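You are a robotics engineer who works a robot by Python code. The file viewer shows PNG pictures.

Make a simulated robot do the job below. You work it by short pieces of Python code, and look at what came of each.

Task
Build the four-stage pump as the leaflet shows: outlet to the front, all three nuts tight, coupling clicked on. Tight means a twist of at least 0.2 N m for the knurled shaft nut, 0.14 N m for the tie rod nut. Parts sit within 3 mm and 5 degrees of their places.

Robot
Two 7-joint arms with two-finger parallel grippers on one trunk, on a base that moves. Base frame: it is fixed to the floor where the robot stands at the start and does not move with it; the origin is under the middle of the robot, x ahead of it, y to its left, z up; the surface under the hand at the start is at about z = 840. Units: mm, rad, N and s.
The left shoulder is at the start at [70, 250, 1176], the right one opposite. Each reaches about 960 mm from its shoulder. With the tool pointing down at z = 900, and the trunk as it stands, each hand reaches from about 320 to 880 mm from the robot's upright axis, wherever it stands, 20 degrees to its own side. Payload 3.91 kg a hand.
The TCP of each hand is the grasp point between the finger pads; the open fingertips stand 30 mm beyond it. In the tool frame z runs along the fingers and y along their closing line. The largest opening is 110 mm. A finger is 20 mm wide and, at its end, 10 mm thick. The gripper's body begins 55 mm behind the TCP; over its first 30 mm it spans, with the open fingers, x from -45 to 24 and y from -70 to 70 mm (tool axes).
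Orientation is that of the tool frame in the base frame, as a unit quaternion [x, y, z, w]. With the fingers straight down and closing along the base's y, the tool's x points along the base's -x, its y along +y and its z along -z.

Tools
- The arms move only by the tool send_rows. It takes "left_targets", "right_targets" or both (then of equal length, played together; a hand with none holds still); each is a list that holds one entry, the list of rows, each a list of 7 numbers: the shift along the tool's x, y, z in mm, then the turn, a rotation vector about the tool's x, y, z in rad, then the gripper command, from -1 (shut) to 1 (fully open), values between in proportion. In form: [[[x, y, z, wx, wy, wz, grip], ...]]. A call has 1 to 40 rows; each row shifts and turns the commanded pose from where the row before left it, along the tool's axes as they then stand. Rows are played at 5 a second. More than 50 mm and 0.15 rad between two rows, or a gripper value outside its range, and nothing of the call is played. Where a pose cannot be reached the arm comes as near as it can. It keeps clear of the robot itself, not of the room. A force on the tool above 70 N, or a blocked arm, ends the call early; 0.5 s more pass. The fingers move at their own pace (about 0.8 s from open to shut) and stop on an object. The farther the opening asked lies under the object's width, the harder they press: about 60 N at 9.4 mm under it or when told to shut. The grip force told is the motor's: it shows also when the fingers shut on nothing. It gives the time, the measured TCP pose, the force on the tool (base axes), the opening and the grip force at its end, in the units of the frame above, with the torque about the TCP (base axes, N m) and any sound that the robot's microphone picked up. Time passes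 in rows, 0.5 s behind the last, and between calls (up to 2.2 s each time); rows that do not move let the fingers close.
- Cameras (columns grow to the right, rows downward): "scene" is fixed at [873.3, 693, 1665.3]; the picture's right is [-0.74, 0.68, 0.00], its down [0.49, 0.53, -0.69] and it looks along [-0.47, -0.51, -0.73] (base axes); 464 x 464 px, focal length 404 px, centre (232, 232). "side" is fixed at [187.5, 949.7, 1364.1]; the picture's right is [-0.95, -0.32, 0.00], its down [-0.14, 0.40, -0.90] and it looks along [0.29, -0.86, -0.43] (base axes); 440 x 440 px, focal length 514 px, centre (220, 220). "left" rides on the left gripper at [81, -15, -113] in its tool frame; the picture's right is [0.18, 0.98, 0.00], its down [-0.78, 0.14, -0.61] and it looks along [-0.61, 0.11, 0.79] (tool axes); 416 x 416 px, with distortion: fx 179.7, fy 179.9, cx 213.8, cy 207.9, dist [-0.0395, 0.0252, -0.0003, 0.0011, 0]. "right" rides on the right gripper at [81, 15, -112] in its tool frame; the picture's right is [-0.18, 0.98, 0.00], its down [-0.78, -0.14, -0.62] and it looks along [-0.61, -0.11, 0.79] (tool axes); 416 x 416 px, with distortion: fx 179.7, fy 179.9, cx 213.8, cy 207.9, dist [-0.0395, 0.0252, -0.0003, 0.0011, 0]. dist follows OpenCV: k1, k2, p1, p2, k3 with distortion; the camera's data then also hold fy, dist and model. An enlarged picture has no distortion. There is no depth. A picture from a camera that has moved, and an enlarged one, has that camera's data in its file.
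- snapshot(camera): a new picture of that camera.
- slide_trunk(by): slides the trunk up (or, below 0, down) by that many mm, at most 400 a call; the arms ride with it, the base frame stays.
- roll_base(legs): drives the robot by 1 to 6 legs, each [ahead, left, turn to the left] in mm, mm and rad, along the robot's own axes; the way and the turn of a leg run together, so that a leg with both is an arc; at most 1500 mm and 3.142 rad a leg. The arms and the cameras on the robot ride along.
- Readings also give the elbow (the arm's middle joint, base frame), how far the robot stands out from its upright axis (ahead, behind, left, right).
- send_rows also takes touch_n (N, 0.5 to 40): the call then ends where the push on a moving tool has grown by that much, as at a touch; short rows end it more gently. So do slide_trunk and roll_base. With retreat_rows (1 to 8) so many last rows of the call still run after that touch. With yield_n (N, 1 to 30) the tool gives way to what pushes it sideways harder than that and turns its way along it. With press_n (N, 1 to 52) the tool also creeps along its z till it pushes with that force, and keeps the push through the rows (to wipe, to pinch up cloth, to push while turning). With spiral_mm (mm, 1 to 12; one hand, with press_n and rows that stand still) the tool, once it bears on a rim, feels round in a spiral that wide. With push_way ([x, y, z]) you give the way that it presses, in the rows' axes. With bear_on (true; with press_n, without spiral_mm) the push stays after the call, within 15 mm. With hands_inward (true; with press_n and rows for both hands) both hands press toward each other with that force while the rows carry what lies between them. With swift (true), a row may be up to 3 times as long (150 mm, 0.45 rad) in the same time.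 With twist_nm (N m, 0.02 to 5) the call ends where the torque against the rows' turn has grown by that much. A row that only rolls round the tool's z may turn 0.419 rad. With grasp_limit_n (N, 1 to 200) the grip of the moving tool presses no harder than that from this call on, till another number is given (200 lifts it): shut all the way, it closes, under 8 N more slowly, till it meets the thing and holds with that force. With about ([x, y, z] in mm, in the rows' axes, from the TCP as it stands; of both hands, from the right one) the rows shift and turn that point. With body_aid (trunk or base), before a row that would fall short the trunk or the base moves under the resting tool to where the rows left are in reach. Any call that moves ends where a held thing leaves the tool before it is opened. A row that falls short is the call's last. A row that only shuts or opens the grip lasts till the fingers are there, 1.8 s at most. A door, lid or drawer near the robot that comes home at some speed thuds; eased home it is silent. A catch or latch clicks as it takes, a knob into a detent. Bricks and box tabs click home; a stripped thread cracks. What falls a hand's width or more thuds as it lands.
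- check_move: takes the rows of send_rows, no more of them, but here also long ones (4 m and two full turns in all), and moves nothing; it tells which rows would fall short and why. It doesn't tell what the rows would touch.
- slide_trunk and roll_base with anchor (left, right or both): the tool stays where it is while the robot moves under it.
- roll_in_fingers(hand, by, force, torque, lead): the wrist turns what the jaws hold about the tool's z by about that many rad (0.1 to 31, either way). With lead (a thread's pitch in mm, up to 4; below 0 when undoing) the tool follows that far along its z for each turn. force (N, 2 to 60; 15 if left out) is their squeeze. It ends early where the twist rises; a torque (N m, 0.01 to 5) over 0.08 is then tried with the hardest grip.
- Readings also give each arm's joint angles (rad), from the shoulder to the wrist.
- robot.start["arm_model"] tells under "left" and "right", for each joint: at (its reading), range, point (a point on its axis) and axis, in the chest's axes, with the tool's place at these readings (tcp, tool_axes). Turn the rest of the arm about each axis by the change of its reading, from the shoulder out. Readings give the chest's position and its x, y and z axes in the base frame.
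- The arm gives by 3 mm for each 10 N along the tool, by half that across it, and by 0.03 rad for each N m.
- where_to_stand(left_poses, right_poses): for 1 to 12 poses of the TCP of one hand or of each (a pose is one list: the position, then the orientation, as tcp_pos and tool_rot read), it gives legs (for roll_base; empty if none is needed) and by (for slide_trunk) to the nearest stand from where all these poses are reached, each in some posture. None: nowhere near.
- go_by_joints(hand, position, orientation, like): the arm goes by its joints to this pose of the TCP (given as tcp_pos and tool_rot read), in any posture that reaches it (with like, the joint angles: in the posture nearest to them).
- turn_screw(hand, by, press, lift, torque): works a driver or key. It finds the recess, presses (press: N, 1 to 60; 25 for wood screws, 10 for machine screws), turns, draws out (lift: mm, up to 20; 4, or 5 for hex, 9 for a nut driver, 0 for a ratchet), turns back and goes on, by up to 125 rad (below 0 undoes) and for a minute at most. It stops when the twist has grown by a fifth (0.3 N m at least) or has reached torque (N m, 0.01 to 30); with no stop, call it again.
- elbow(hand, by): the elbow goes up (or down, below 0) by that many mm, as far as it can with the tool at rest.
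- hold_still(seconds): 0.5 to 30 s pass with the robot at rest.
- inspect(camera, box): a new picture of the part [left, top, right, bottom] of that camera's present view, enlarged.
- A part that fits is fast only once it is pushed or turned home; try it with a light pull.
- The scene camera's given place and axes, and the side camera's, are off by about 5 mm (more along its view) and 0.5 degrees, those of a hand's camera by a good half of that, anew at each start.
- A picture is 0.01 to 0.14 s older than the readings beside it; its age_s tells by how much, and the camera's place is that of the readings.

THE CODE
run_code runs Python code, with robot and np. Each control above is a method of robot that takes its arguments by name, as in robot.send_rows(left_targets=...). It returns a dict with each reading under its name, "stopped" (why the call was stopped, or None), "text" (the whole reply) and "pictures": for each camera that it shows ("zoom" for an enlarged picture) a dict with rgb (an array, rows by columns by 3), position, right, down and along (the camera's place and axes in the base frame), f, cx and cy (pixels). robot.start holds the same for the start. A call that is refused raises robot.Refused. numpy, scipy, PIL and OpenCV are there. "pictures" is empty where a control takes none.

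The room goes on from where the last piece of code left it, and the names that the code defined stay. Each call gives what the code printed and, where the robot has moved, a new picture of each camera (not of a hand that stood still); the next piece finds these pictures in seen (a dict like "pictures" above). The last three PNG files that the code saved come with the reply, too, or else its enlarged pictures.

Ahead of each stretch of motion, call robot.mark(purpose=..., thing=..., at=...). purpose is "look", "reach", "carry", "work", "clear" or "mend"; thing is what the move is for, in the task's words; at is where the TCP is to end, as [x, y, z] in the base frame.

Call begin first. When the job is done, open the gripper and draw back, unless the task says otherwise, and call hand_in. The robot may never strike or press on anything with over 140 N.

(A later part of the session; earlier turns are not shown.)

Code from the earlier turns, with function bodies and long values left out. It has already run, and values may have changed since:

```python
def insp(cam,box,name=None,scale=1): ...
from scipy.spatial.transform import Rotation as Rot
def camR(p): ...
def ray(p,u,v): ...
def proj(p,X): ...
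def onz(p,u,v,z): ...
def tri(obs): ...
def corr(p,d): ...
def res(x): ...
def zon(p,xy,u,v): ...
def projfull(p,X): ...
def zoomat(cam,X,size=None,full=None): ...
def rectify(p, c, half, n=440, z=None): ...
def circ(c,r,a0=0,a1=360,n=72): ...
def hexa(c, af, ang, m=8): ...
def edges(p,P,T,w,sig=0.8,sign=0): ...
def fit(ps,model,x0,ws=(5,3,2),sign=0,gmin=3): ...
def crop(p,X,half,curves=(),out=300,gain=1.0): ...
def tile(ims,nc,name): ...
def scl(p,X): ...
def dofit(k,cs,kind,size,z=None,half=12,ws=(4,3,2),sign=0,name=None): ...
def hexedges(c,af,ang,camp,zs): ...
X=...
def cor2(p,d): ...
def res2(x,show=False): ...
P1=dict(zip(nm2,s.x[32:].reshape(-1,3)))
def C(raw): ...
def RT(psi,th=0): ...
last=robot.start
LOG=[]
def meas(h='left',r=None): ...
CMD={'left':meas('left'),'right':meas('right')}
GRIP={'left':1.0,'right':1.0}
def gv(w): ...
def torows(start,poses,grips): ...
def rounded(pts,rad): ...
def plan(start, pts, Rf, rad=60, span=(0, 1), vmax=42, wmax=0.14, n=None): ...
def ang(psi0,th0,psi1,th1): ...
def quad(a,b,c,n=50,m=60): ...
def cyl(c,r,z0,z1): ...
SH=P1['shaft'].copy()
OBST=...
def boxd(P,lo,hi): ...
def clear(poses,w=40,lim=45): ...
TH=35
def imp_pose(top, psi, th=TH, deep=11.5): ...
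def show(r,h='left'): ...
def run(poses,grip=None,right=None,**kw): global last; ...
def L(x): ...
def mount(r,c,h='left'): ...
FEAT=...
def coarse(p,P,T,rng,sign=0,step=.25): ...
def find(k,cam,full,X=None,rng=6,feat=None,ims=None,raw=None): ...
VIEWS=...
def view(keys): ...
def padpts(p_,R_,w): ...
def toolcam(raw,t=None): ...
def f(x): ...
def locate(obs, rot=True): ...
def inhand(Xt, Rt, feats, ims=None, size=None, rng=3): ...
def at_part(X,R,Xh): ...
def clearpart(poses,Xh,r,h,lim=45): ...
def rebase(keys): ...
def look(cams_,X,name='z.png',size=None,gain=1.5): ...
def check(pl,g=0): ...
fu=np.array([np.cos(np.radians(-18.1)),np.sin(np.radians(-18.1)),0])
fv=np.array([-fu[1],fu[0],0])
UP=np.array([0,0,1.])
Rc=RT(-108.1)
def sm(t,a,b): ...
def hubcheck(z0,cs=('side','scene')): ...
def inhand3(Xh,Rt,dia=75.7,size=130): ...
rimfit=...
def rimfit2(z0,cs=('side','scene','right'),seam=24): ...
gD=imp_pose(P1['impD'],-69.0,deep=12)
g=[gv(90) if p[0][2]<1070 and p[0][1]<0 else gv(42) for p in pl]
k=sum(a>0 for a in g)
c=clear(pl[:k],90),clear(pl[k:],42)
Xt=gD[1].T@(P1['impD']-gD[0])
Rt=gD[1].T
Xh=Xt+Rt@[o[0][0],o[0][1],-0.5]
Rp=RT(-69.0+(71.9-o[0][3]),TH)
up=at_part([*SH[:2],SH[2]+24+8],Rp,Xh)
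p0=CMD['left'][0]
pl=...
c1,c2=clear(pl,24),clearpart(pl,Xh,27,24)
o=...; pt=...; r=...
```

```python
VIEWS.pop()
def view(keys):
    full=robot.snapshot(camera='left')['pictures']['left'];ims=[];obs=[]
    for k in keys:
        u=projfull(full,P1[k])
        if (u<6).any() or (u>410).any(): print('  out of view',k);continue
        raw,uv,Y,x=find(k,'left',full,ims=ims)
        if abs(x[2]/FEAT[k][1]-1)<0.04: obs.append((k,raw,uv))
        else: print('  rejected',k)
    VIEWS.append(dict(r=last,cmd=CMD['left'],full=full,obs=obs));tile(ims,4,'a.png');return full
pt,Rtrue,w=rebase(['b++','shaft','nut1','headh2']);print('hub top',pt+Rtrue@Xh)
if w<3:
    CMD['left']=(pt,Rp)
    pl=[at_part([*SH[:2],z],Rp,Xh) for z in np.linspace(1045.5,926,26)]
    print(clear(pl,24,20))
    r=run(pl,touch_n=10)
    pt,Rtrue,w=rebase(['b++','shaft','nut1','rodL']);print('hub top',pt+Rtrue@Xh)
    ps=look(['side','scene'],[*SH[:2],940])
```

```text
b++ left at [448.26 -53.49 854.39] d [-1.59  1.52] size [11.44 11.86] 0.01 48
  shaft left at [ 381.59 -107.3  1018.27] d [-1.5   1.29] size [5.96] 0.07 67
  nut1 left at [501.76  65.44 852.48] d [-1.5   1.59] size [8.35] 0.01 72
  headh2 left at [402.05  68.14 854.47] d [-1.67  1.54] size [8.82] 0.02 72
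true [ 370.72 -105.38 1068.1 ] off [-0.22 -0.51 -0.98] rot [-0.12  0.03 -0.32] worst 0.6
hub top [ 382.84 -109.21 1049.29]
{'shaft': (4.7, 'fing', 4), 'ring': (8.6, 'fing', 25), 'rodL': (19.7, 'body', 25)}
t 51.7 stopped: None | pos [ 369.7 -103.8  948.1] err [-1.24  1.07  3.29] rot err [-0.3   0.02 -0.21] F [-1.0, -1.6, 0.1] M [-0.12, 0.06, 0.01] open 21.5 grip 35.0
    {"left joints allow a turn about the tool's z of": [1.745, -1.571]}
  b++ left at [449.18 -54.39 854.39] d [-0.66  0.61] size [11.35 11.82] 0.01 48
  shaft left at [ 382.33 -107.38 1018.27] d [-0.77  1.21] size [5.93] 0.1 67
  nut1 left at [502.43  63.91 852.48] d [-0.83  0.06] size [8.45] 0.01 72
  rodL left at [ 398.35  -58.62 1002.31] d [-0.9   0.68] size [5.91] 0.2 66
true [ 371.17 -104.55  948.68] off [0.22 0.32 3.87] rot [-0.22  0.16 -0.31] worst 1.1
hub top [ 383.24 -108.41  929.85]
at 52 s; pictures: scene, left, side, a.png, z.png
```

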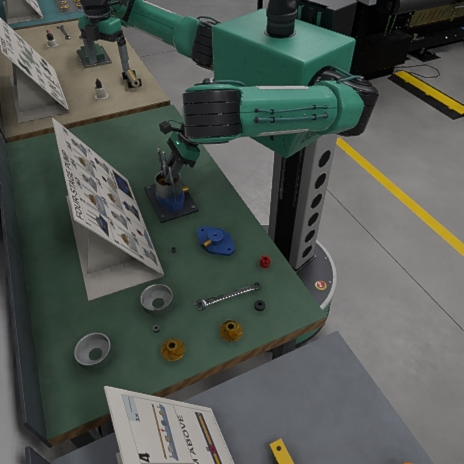

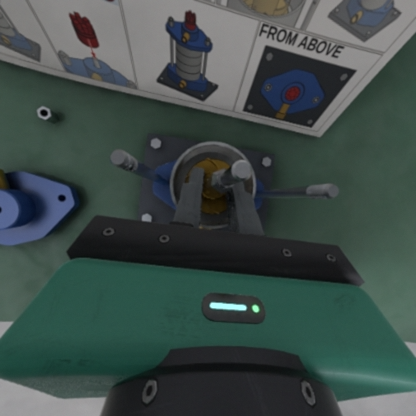

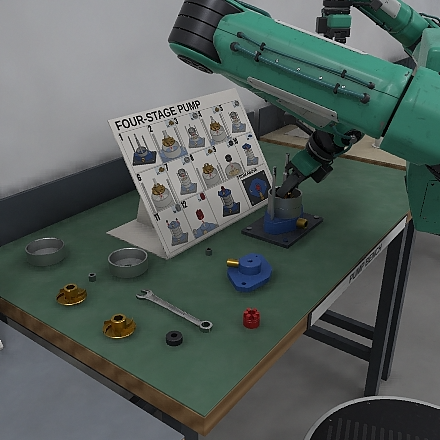

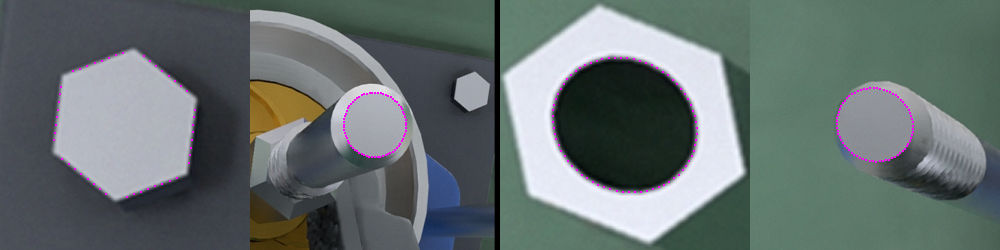

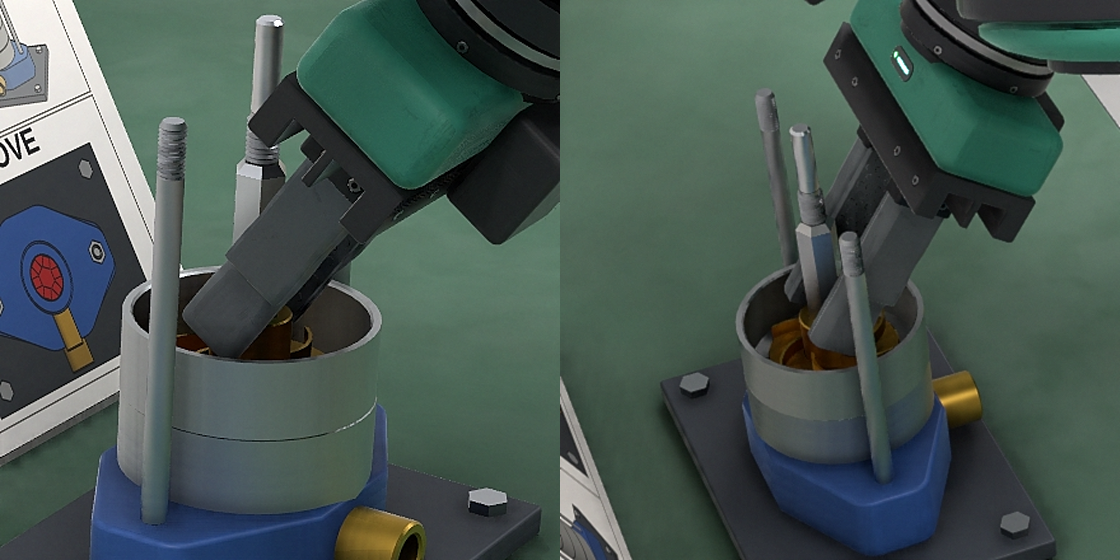

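```python
x=rimfit2(928)
for psi in(-108,-125,-140,-155):
    print(psi,clear([(P1['chBtop']+UP*z,RT(psi)) for z in(18,55)],92,70),clear([(P1['chCtop']+UP*z,RT(psi)) for z in(18,55)],92,70))
```

```text
rim [ 383.25 -107.78  928.15    0.06    0.01] 0.1 174
-108 {'leaf': (8.5, 'cam', 0), 'chB': (7.7, 'fing', 0)} {'chC': (7.6, 'fing', 0), 'leaf': (67.5, 'cam', 1)}
-125 {'leaf': (27.2, 'cam', 0), 'chB': (7.8, 'fing', 0)} {'leaf': (52.6, 'cam', 1), 'chC': (7.8, 'fing', 0)}
-140 {'leaf': (19.3, 'body', 1), 'chB': (7.8, 'fing', 0)} {'leaf': (50.2, 'cam', 1), 'chC': (7.8, 'fing', 0)}
-155 {'leaf': (8.7, 'body', 0), 'chB': (7.9, 'fing', 0)} {'leaf': (49.0, 'cam', 1), 'chC': (7.9, 'fing', 0)}
at 52 s; pictures: z.png
```

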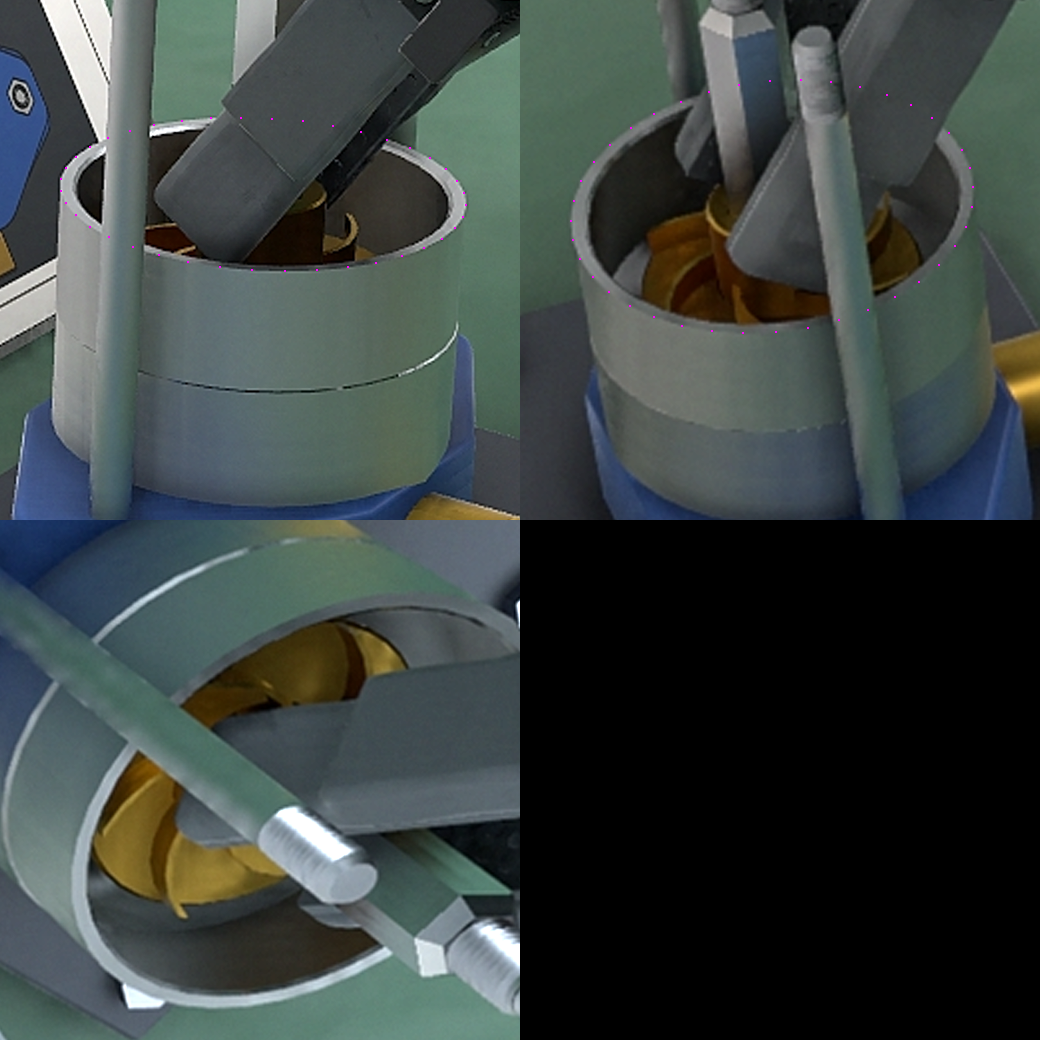

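```python
CMD['left']=(pt-UP*2,Rp);p0=CMD['left'][0]
gC2=(P1['chCtop']+UP*18,Rc)
pl=plan(CMD['left'],[p0+UP*30-fu*6,p0+UP*130-fu*15,[570,215,1055],gC2[0]+UP*100+[-35,35,0],gC2[0]+UP*35],lambda t:RT(-18.4-89.7*sm(t,.17,.85),TH*(1-sm(t,.15,.85))),rad=[15,40,120,45],vmax=42)
g=[gv(32) if p[0][1]<0 else gv(94) for p in pl];k=sum(a<0 for a in g)
c=clear(pl[:k],32,25),clear(pl[k:],94,60);print(len(pl),c)
if check(pl) and min(v[0] for v in c[0].values())>6 and c[1].get('leaf',[99])[0]>35:
    robot.mark(purpose='clear',thing='second impeller',at=L(p0))
    r=run([CMD['left']],gv(32))
    robot.mark(purpose='reach',thing='second chamber',at=L(gC2[0]))
    r=run(pl,g);print(r['left_elbow'],r['left_joint angles'])
    Xr=inhand3(np.array([0,0,53.]),Rc.T,size=110);print(Xr)
```

```text
21 ({'shaft': (8.9, 'fing', 0), 'rodL': (18.0, 'fing', 0), 'rodR': (18.2, 'fing', 0), 'ring': (8.5, 'fing', 0)}, {'rodL': (39.0, 'fing', 0), 'leaf': (48.0, 'cam', 10), 'chC': (24.6, 'fing', 14)})
every row is in reach
t 52.4 stopped: None | pos [ 372.7 -104.3  948.6] err [1.53 0.25 1.92] rot err [-0.34  0.24 -0.36] F [-0.2, 0.2, 0.1] M [0.01, -0.04, 0.0] open 32.3 grip 0.1
    {'left_mean force': [-1.15, -0.37, 0.46], 'right_mean force': [0.09, 0.0, 0.14], "left joints allow a turn about the tool's z of": [1.745, -1.571]}
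t 57.3 stopped: None | pos [812.8 183.7 922.9] err [ 1.12 -0.68  1.46] rot err [-0.09 -0.07 -0.2 ] F [-0.5, 0.8, -0.5] M [0.0, -0.01, 0.02] open 94.3 grip 0.2
    {"left joints allow a turn about the tool's z of": [1.396, -4.538]}
[468.6, 314.3, 1169.7] [1.566, 0.209, -1.831, 0.639, -1.36, 1.407, -1.475]
  rim in hand [ 0.57  0.03 -0.26] 0.1 120
[-0.21 -0.54 53.26]
at 57 s; pictures: scene, left, side, h.png
```

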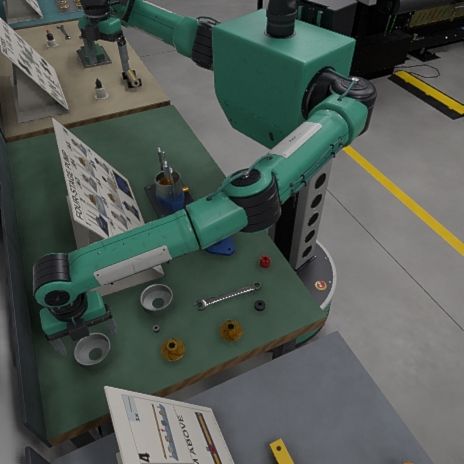

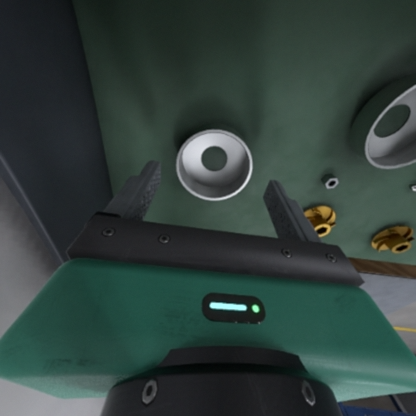

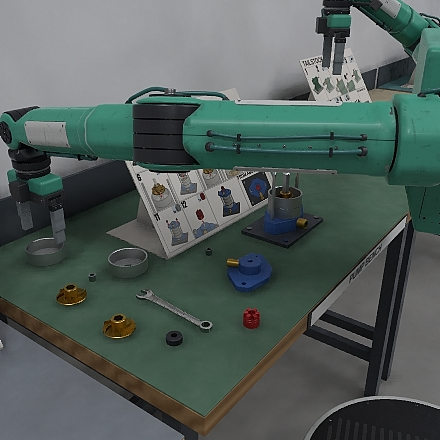

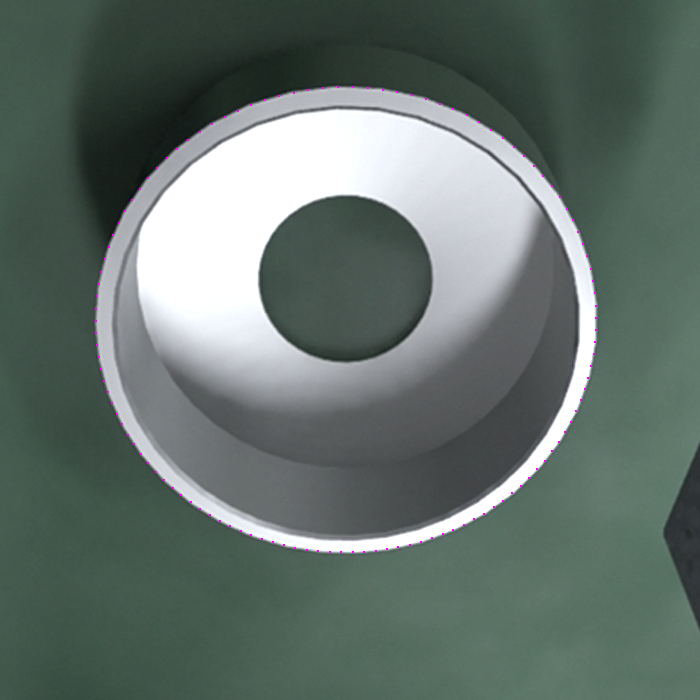

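```python
hubcheck(928,('scene','right'))
CMD['left']=(P1['chCtop']-Rc@Xr,Rc)
r=run(plan(CMD['left'],[gC2[0]],Rc,vmax=16))
r=run([CMD['left']],-1,grasp_limit_n=30)
Rt=Rc.T;Xh=inhand3(np.array([0,0,18.]),Rt);print(Xh);OBST.pop('chC')
up=at_part([*SH[:2],SH[2]+28+8],Rc,Xh);p0=CMD['left'][0]
pl=plan(CMD['left'],[p0+UP*100+[-25,25,0],[570,215,1055],up[0]+UP*30+fv*8+fu*3,up[0]],Rc,rad=[50,120,40],vmax=42)
c1,c2=clear(pl,76,60),clearpart(pl,Xh,38,28);print(len(pl),c1,c2)
if 72<r['left_opening']<76 and c1.get('leaf',[99])[0]>30 and check(pl,-1):
    robot.mark(purpose='carry',thing='second chamber',at=L([*SH[:2],970]))
    r=run(pl)
    Xh=inhand3(Xh,Rt);print(Xh)
    pt,Rtrue,w=rebase(['b+-','b--','shaft','nut1']);print('rim',pt+Rtrue@Xh)
```

```text
t 58.7 stopped: None | pos [812.5 184.1 886.7] err [ 0.82 -0.28  0.26] rot err [-0.16  0.03 -0.04] F [-0.7, 0.2, -0.4] M [0.0, -0.02, 0.01] open 94.3 grip 0.2
    {"left joints allow a turn about the tool's z of": [1.396, -4.538]}
t 59.9 stopped: None | pos [813.6 182.2 887.8] err [ 1.92 -2.18  1.36] rot err [ 0.03  0.16 -0.13] F [-0.3, -0.6, 0.2] M [0.04, -0.05, 0.02] open 75.3 grip 29.5
    {'left_mean force': [0.18, 0.09, 0.19], 'right_mean force': [0.09, -0.06, -0.04], "left joints allow a turn about the tool's z of": [1.396, -4.538]}
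  rim in hand [ 0.55  0.77 -0.86] 0.11 119
[-0.9  -0.28 18.86]
19 {'leaf': (37.3, 'cam', 4), 'shaft': (39.5, 'fing', 18)} {'rodL': (25.9, 18), 'shaft': (8.0, 18), 'rodR': (25.9, 18)}
every row is in reach
t 64.2 stopped: None | pos [ 384.9 -110.1 1075. ] err [ 2.36 -0.74  1.87] rot err [0.14 0.39 0.12] F [0.5, -0.8, -1.6] M [0.0, 0.02, 0.0] open 75.3 grip 28.9
    {"left joints allow a turn about the tool's z of": [2.967, -3.84]}
  rim in hand [-0.08  0.04 -0.09] 0.17 114
[-0.92 -0.2  18.94]
  b+- left at [ 405.12 -191.95  854.39] d [-0.19 -0.65] size [11.39 11.83] 0.01 48
  b-- left at [ 316.23 -162.76  854.39] d [-0.11 -0.56] size [11.37 11.67] 0.0 48
  shaft left at [ 383.26 -109.26 1018.27] d [ 0.17 -0.67] size [6.05] 0.07 72
  nut1 left at [503.36  62.85 852.48] d [ 0.1 -1. ] size [8.21] 0.01 72
true [ 385.28 -109.14 1073.86] off [2.74 0.22 0.73] rot [ 0.13  0.3  -0.07] worst 1.1
rim [ 385.65 -108.29 1054.91]
at 64 s; pictures: scene, left, side, z.png, h.png, a.png
```

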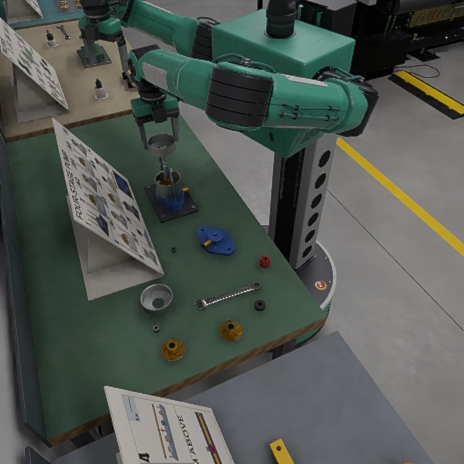

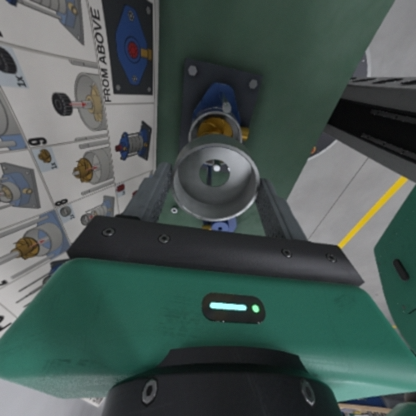

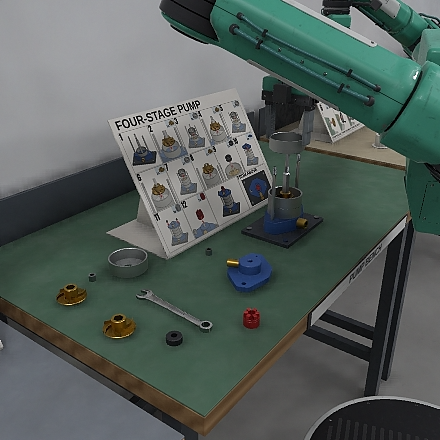

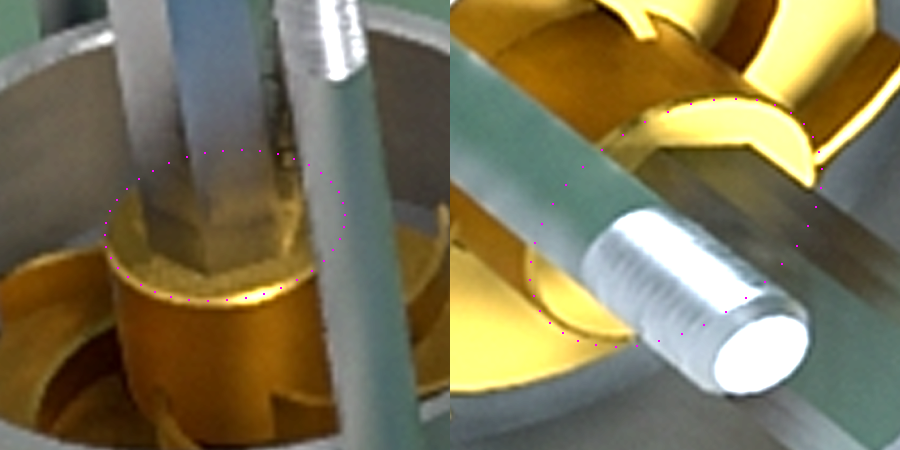

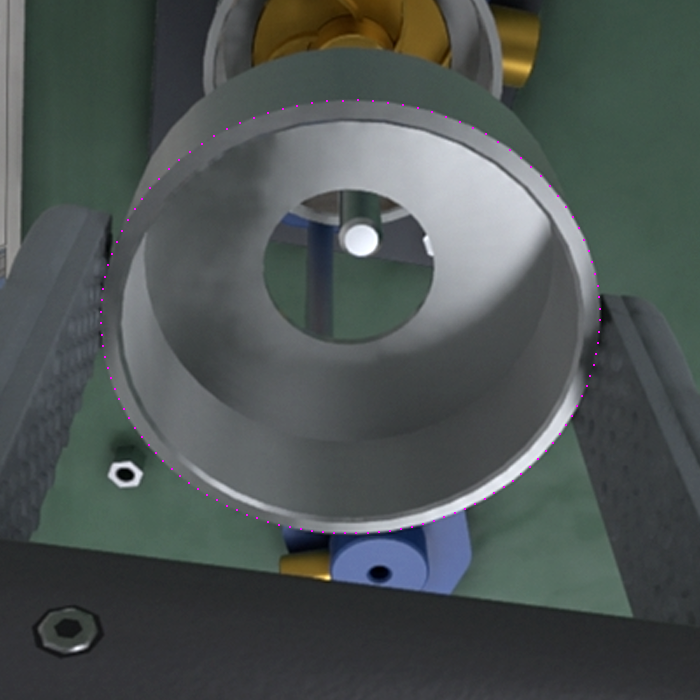

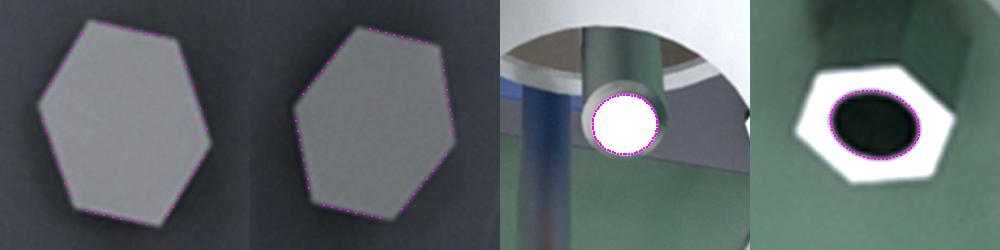

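```python
CMD['left']=(pt,Rc);T=SH[:2]+[0,.2]
r=run(plan(CMD['left'],[at_part([*T,1040],Rc,Xh)[0],at_part([*T,962],Rc,Xh)[0]],Rc,rad=5,vmax=20))
x=rimfit(962)
if np.linalg.norm(x-[*T,962])<2.5:
    CMD['left']=(x-Rc@Xh,Rc)
    r=run([at_part([*T,z],Rc,Xh) for z in(958,955,952.5,950.5,948.5)],touch_n=10)
    x=rimfit2(952)
```

```text
t 65.9 stopped: None | pos [ 381.4 -110.2  982.8] err [-1.22 -1.    1.86] rot err [0.14 0.39 0.12] F [-0.1, 0.5, -2.6] M [0.02, -0.01, -0.03] open 75.3 grip 28.6
    {"left joints allow a turn about the tool's z of": [2.967, -3.316]}
rim by fixed cameras [ 383.1  -111.27  961.17] 0.45 90
at 66 s; pictures: scene, left, side, z.png
```

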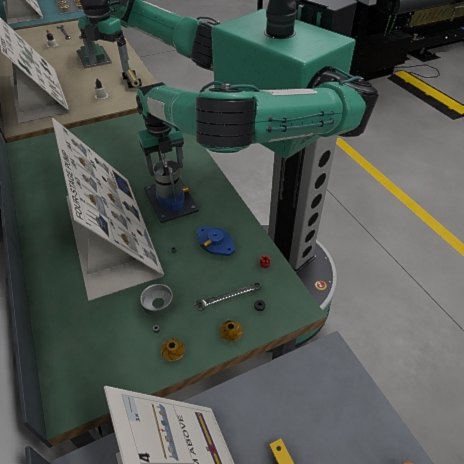

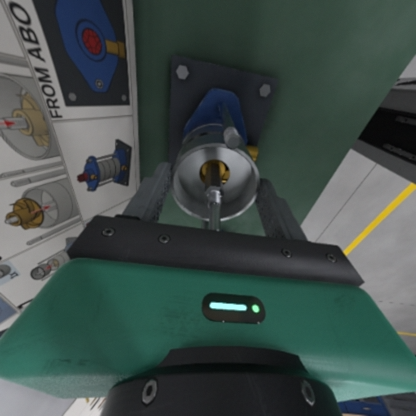

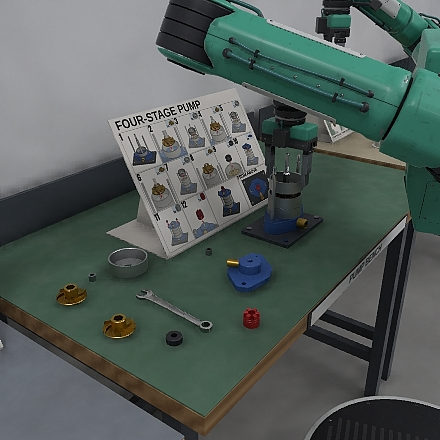

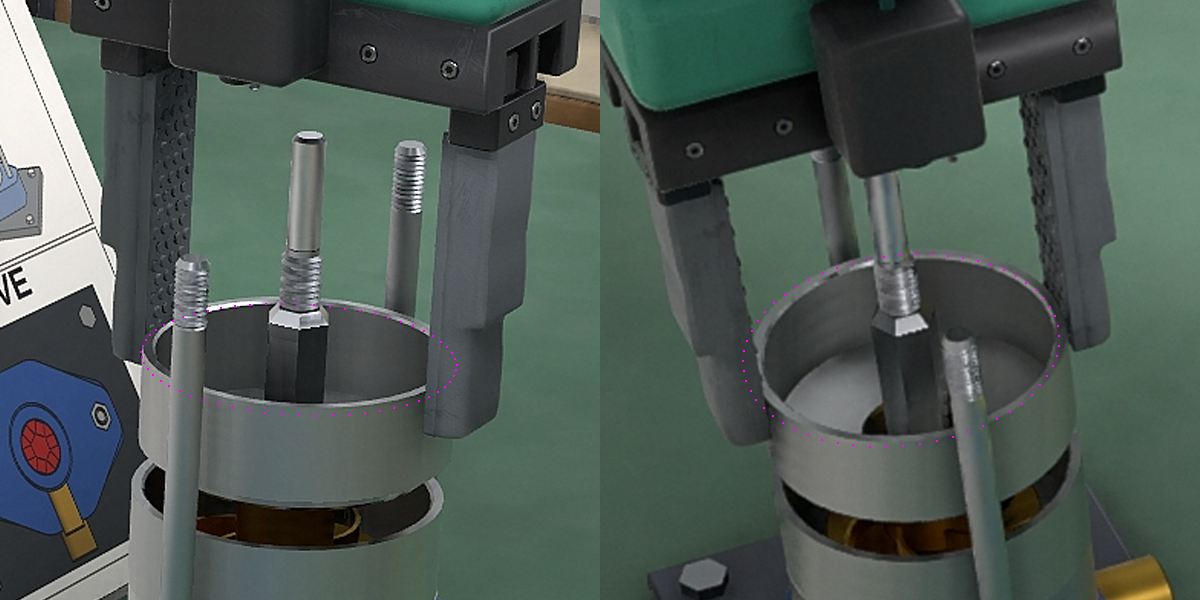

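```python
pt,Rtrue,w=rebase(['b+-','b--']);Y=pt+Rtrue@Xh;print('rim',Y)
def rimfit3(Y,cs=('side','scene')):
    ps=[C(zoomat(c,Y)) for c in cs]
    def m(x):
        P,T=circ([0,0,0],37.85,n=120);R=Rot.from_rotvec(np.radians([*x[3:5],0])).as_matrix()
        return P@R.T+x[:3],T@R.T
    rs=[fit(ps,m,[*(Y+UP*dz),0,0],ws=(2.5,2,1.5)) for dz in(-1,-.5,0,.5,1)]
    x,e,n=min(rs,key=lambda r:r[1]);print('rim',x,round(e,2),n)
    tile([crop(p,Y-UP*14,scl(p,SH)*55,[m(x)[0][::3]],520,1.7) for p in ps],2,'z.png');return x,e
x,e=rimfit3(Y)
if e<.25 and np.linalg.norm(x[:3]-Y)<1.2:
    CMD['left']=((x[:3]+Y)/2-Rc@Xh,Rc)
    r=run([at_part([*T,z],Rc,Xh) for z in(959,955.5,952.5,950.5,948.5)],touch_n=10)
    x,e=rimfit3(np.array([*T,952.2]))
```

```text
b+- left at [ 404.94 -190.87  854.39] d [-0.37  0.43] size [11.25 11.73] 0.0 48
  b-- left at [ 316.92 -161.98  854.39] d [0.58 0.22] size [11.25 11.84] 0.02 48
true [ 382.22 -109.98  982.99] off [-0.41 -0.78  2.04] rot [ 0.18  0.38 -0.1 ] worst 0.8
rim [ 382.56 -109.1   964.04]
rim [ 382.44 -108.8   963.76    0.62    0.15] 0.3 155
at 66 s; pictures: a.png, z.png
```

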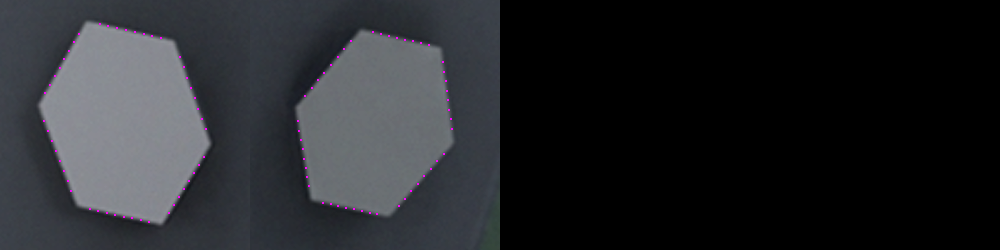

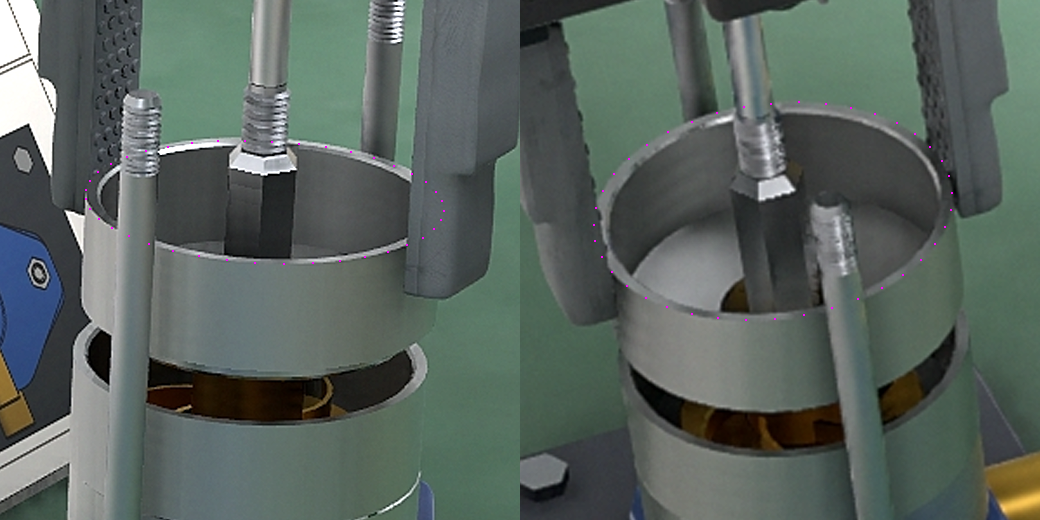

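```python
CMD['left']=((x[:3]+Y)/2-Rc@Xh,Rc)
r=run([at_part([*T,z],Rc,Xh) for z in(959,955.5,952.5,950.5,948.5)],touch_n=10)
x,e=rimfit3(np.array([*T,952.2]))
```

```text
t 67.7 stopped: stopped in row 5 (left hand): the force on the tool changed by as much as was asked; the commanded pose now lies on the row's line, as far along as the tool got | pos [ 382.5 -109.8  971.7] err [-0.12 -0.6   4.26] rot err [0.19 0.13 0.12] F [-1.0, 0.9, -0.1] M [0.01, -0.03, 0.03] open 75.3 grip 29.2
    {"left joints allow a turn about the tool's z of": [2.967, -3.316], 'stopped in row 5 (left hand)': "the force on the tool changed by as much as was asked; the commanded pose now lies on the row's line, as far along as the tool got"}
t: 67.7
left_tcp_pos: [382.5, -109.8, 971.7]
left_tool_rot: [-0.588, 0.809, 0.002, 0.0]
left_ft_force: [-1.0, 0.9, -0.1]
left_moment: [0.01, -0.03, 0.03]
left_opening: 75.3
left_grasp_force: 29.2
left_joint angles: [1.873, 0.002, -1.852, 1.923, -1.37, 1.213, -0.045]
left_elbow: [452.6, 228.4, 1287.9]
right_tcp_pos: [340.4, -401.8, 1178.6]
right_tool_rot: [-0.173, 0.985, 0.003, 0.002]
right_ft_force: [0.5, 0.3, -0.1]
right_moment: [0.01, 0.03, 0.0]
right_opening: 109.8
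right_grasp_force: 0.0
right_joint angles: [2.028, 1.487, -1.388, 2.269, -1.098, 2.012, -2.594]
right_elbow: [119.1, -646.6, 1203.8]
left joints allow a turn about the tool's z of: [2.967, -3.316]
trunk travel left (down, up): [-611.0, 329.0]
robot x, y, heading: [3.8, -0.7, -0.002]
stands out: [532.0, 290.0, 311.0, 723.0]
chest position: [3.0, -1.9, 1174.9]
chest axes: [[1.0, 0.0, -0.0029], [0.0, 1.0, 0.0019], [0.0029, -0.0019, 1.0]]
stopped in row 5 (left hand): the force on the tool changed by as much as was asked; the commanded pose now lies on the row's line, as far along as the tool got
rim [ 382.82 -108.86  952.06    0.07    0.02] 0.11 152
at 68 s; pictures: scene, left, side, z.png
```

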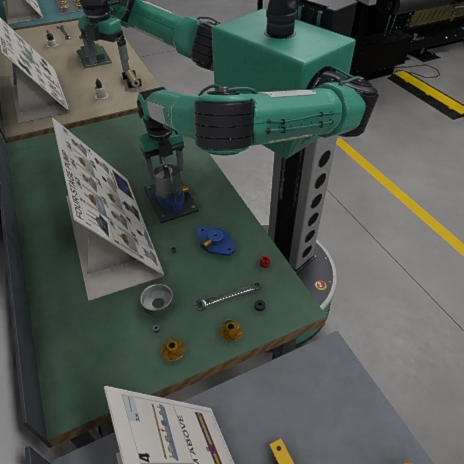

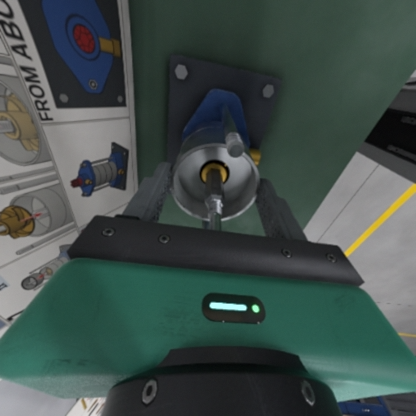

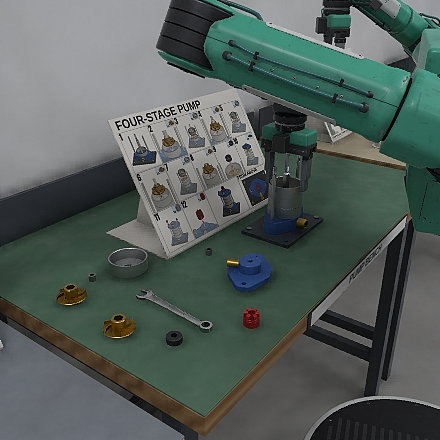

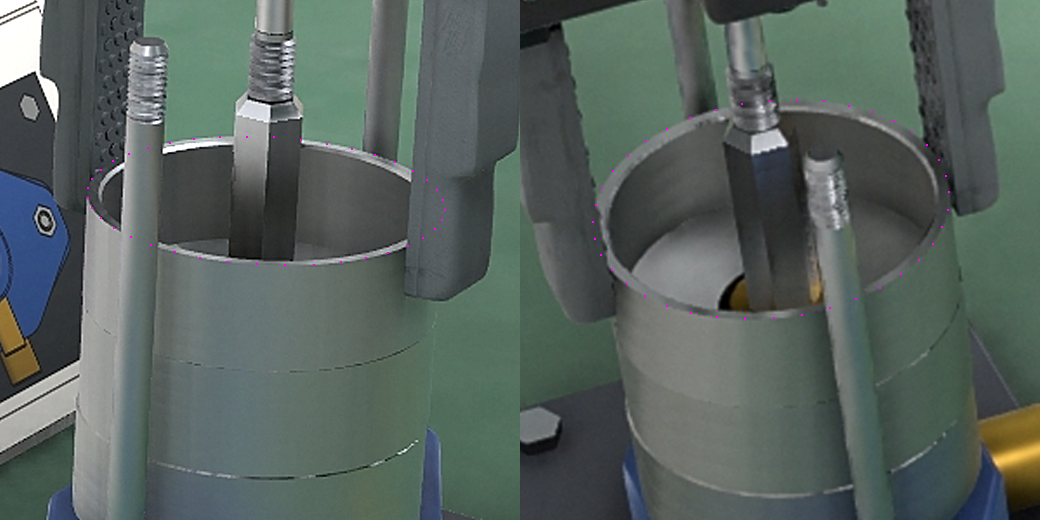

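```python
def show(r,h='left'):
    p,R=meas(h,r);e=np.degrees(Rot.from_matrix(R@CMD[h][1].T).as_rotvec())
    print('t',r['t'],'stopped:',r['stopped'],'| pos',p,'err',p-CMD[h][0],'rot err',e,'F',r[h+'_ft_force'],'M',r[h+'_moment'],'open',r[h+'_opening'],'grip',r[h+'_grasp_force'])
    ex={k:v for k,v in r.items() if k not in robot.start and 'joints allow' not in k and not k.startswith(('right_mean','stopped in'))}
    if ex: print('   ',ex)
def run(poses,grip=None,**kw):
    global last
    if grip is None: grip=GRIP['left']
    g=list(grip) if hasattr(grip,'__len__') else [grip]*len(poses)
    r=robot.send_rows(left_targets=[torows(CMD['left'],poses,g)],**kw);last=r;LOG.append(r)
    CMD['left']=poses[-1];GRIP['left']=g[len(poses)-1];show(r)
    if r['stopped']: CMD['left']=meas('left')
    return r
OBST['ring']=cyl(SH,35,880,952)
CMD['left']=(x[:3]-Rc@Xh,Rc);p0=CMD['left'][0]
gB=(P1['impB']+UP*19.5,RT(-117.6))
pl=plan(CMD['left'],[p0+UP*125,[540,130,1060],gB[0]+UP*95+[-15,-15,0],gB[0]+UP*35],gB[1],rad=[45,120,40],span=(.2,.9))
g=[gv(90) if p[0][2]<1065 and p[0][1]<0 else gv(42) for p in pl];k=sum(a>0 for a in g)
c=clear(pl[:k],90,25),clear(pl[k:],42,60);print(len(pl),c)
if check(pl) and c[1].get('leaf',[99])[0]>30:
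    robot.mark(purpose='clear',thing='second chamber',at=L(p0))
    r=run([CMD['left']],gv(90))
    robot.mark(purpose='reach',thing='third impeller',at=L(gB[0]))
    r=run(pl,g)
    pt,Rtrue,w=rebase(['impB','nut2','impA'])
```

```text
18 ({'shaft': (22.0, 'body', 0), 'ring': (10.2, 'fing', 0)}, {'shaft': (42.3, 'fing', 0), 'rodL': (55.9, 'fing', 1), 'impB': (26.1, 'fing', 14)})
every row is in reach
t 68.2 stopped: None | pos [ 382.  -109.5  971.9] err [-0.35  0.17  0.9 ] rot err [ 0.12  0.23 -0.13] F [-0.7, 0.5, -0.9] M [-0.03, -0.01, -0.01] open 90.5 grip 0.0
    {'left_mean force': [-0.05, 0.34, 0.14]}
t 72.2 stopped: None | pos [681.1 291.3 917.4] err [-0.48 -2.78 -1.55] rot err [0.04 0.16 0.02] F [0.3, 0.4, -0.1] M [0.01, 0.0, -0.02] open 42.7 grip 0.0
  impB left at [683.04 294.76 864.45] d [1.46 0.68] size [14.21  2.42] 0.01 48
  nut2 left at [680.23 229.6  852.48] d [1.49 1.24] size [8.47] 0.1 72
  impA left at [559.56 348.15 864.46] d [2.61 0.24] size [14.21 13.79] 0.09 48
true [680.39 293.33 917.84] off [-1.19 -0.75 -1.11] rot [ 0.14  0.29 -0.1 ] worst 0.5
at 72 s; pictures: scene, left, side, a.png
```

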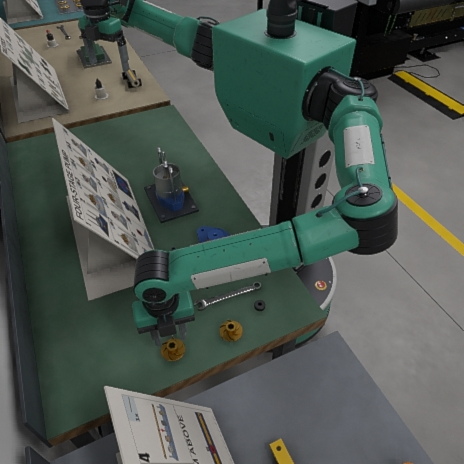

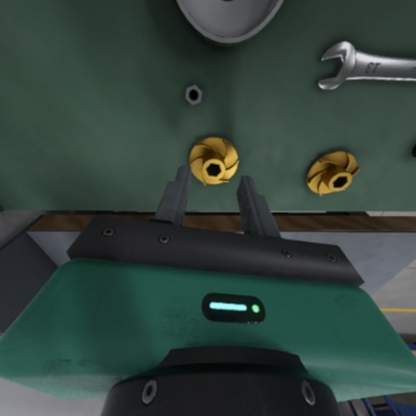

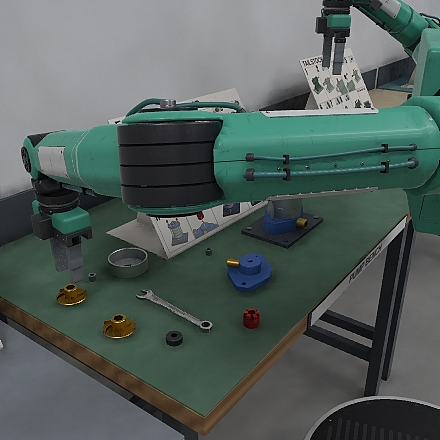

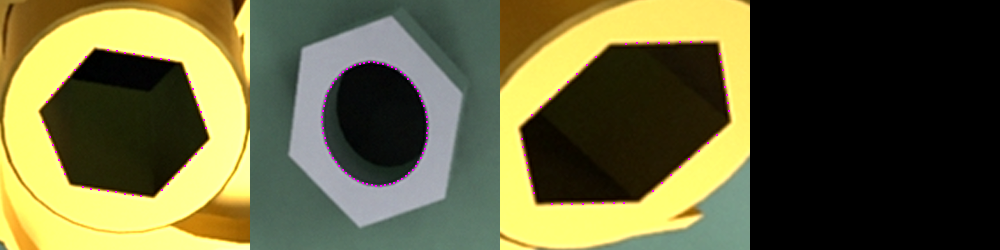

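```python
def fixedfit(Y,feat,cs=('side','scene'),name='z.png',half=30):
    kind,size,a0,sign=feat;ps=[C(zoomat(c,Y)) for c in cs];ob=[];ims=[]
    for p in ps:
        m=(lambda x:hexa([x[0],x[1],Y[2]],x[2],x[3])) if kind=='hex' else (lambda x:circ([x[0],x[1],Y[2]],x[2]/2))
        x0=np.array([Y[0],Y[1],size]+([a0] if kind=='hex' else []));x0[:2]+=coarse(p,*m(x0),4,sign)[:2]
        x,e,n=fit(p,m,x0,ws=(2,1.5),sign=sign);ob.append((p,*proj(p,[x[0],x[1],Y[2]])));print('   ',p['cam'],x,round(e,2),n)
        ims.append(crop(p,Y-UP*half*.5,scl(p,Y)*half,[m(x)[0]],450,1.6))
    X,rr=tri(ob);print('  by fixed cameras',X,rr);tile(ims,2,name);return X,rr.max()
def take_imp(k,g,nm,seat,others):
    global Xh,Rt,Rp,pt,Rtrue,Y,X
    CMD['left']=(pt,g[1])
    run(plan(CMD['left'],[g[0]],g[1],vmax=16));r=run([CMD['left']],-1,grasp_limit_n=40)
    pt,Rtrue,w=rebase(others);Rt=g[1].T;Xt=np.array([0,0,pt[2]-P1[k][2]])
    o,p=inhand(Xt,Rt,[('hex',14.35,FEAT[k][2],1,0)]);Xh=Xt+Rt@[o[0][0],o[0][1],0];print('Xh',Xh);OBST.pop(k)
    Rp=Rot.from_rotvec([0,0,np.radians(11.9-o[0][3])]).as_matrix()@g[1]
    up=at_part([*SH[:2],SH[2]+24+8],Rp,Xh);p0=CMD['left'][0]
    pl=plan(CMD['left'],[p0+UP*90+[-12,-8,0],[(p0[0]+383)/2,130,1060],up[0]+UP*32+[6,10,0],up[0]],Rp,rad=[50,120,40],span=(.1,.9))
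    c1,c2=clear(pl,24,60),clearpart(pl,Xh,27,24);print(len(pl),c1,c2)
    if 20<r['left_opening']<25 and c1.get('leaf',[99])[0]>30 and check(pl,-1):
        robot.mark(purpose='carry',thing=nm,at=L(at_part([*SH[:2],seat],Rp,Xh)[0]))
        run(pl)
        inhand(Xh,Rt,[('hex',14.35,FEAT[k][2],1,0)],rng=1)
        pt,Rtrue,w=rebase(['b+-','b--','nut1']);Y=pt+Rtrue@Xh;print('hub top',Y)
        X,e=fixedfit(Y,('hex',14.35,11.9,1))
take_imp('impB',gB,'third impeller',952,['nut2','impA'])
```

```text
t 73.4 stopped: None | pos [684. 293. 885.] err [ 2.42 -1.08  1.05] rot err [0.1  0.06 0.02] F [-0.1, 0.7, 1.0] M [-0.02, 0.0, 0.0] open 42.7 grip 0.0
t 74.6 stopped: None | pos [683.7 293.4 885.3] err [ 2.12 -0.68  1.35] rot err [0.   0.   0.02] F [-0.7, -0.6, 0.2] M [-0.02, -0.03, 0.0] open 24.5 grip 34.3
    {'left_mean force': [-0.1, 0.12, 0.06]}
  nut2 left at [679.83 228.1  852.48] d [ 1.1  -0.26] size [8.51] 0.1 72
  impA left at [558.61 347.23 864.46] d [ 1.66 -0.69] size [14.31 13.77] 0.07 48
true [681.64 294.19 884.6 ] off [0.06 0.1  0.65] rot [ 0.17  0.05 -0.04] worst 0.4
  in hand hex [ 0.29  0.05 14.37  2.47] 0.02 48
Xh [-0.18 -0.24 20.15]
17 {'shaft': (22.6, 'fing', 16), 'rodL': (55.0, 'fing', 16), 'rodR': (54.7, 'fing', 16)} {'shaft': (8.0, 16), 'rodL': (31.8, 16), 'rodR': (31.7, 16)}
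every row is in reach
t 78.4 stopped: None | pos [ 383.3 -108.7 1071.3] err [ 0.49 -0.02  0.88] rot err [-0.23  0.12 -0.06] F [-0.8, 0.4, -1.4] M [0.01, -0.01, 0.01] open 24.5 grip 34.9
  in hand hex [-0.02 -0.01 14.42  2.45] 0.01 48
  b+- left at [ 404.54 -191.32  854.39] d [-0.77 -0.02] size [11.37 11.6 ] 0.09 48
  b-- left at [ 315.83 -162.18  854.39] d [-0.51  0.02] size [11.33 11.68] 0.02 48
  nut1 left at [501.24  63.42 852.48] d [-2.02 -0.42] size [10.95] 0.16 19
  rejected nut1
true [ 384.44 -107.54 1070.83] off [1.63 1.14 0.41] rot [-0.25  0.27 -0.23] worst 0.7
hub top [ 384.63 -107.53 1050.68]
    side [ 384.37 -107.56   14.25   11.86] 0.09 48
    scene [ 384.56 -107.72   14.24   12.36] 0.01 48
  by fixed cameras [ 384.45 -107.9  1050.56] [0.02 0.02]
at 78 s; pictures: scene, left, side, h.png, a.png, z.png
```

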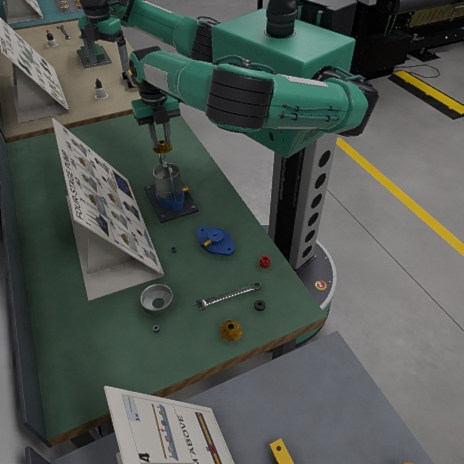

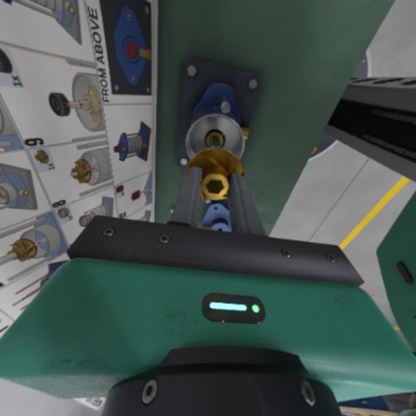

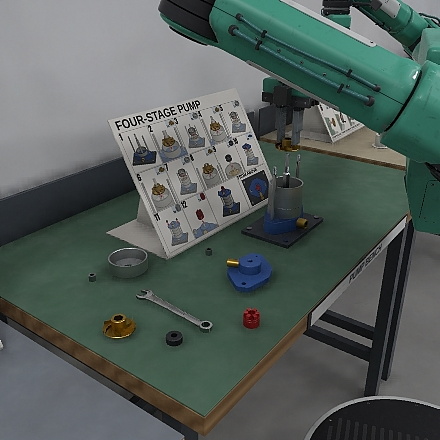

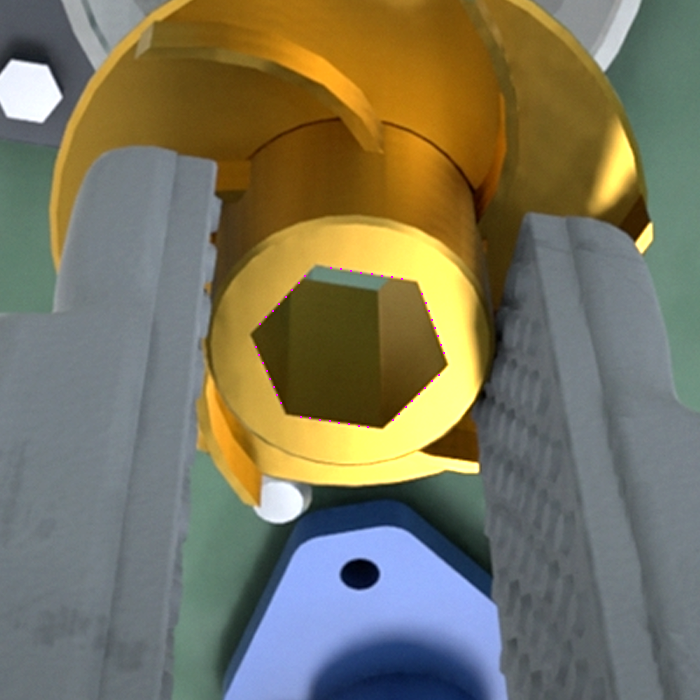

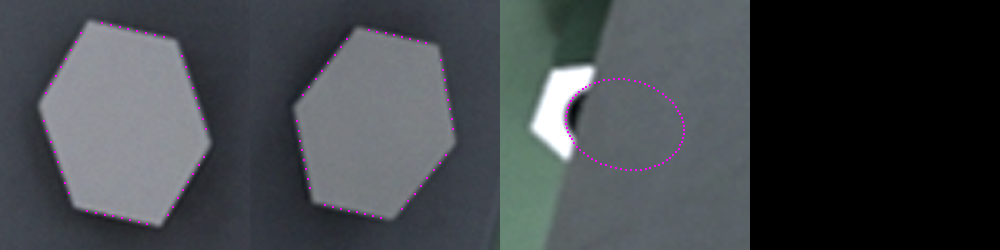

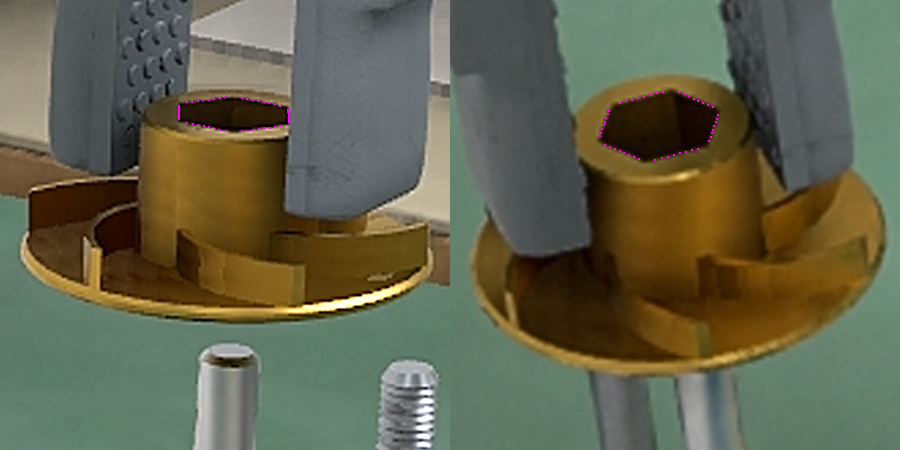

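```python
CMD['left']=(X-Rp@Xh,Rp);T=SH[:2]+[.3,.2]
pl=[at_part([*T,z],Rp,Xh) for z in np.linspace(1046,948.5,21)]
r=run(pl,touch_n=10)
pt,Rtrue,w=rebase(['b+-','b--']);print('hub top',pt+Rtrue@Xh)
hubcheck(951.5)
```

```text
t 83.5 stopped: stopped in row 21 (left hand): the force on the tool changed by as much as was asked; the commanded pose now lies on the row's line, as far along as the tool got | pos [ 382.1 -110.1  973.9] err [-1.01 -1.62  5.25] rot err [-0.41 -0.02 -0.22] F [-0.4, -1.2, -0.9] M [-0.01, -0.06, 0.02] open 24.5 grip 34.4
  b+- left at [ 405.   -191.7   854.39] d [-0.31 -0.4 ] size [11.34 11.79] 0.01 48
  b-- left at [ 316.24 -162.53  854.39] d [-0.1  -0.32] size [11.32 11.72] 0.01 48
true [ 383.04 -108.43  972.18] off [ 0.94  1.67 -1.72] rot [ 0.09  0.08 -0.04] worst 0.8
hub top [ 383.3  -108.45  952.03]
at 84 s; pictures: scene, left, side, a.png, z.png
```

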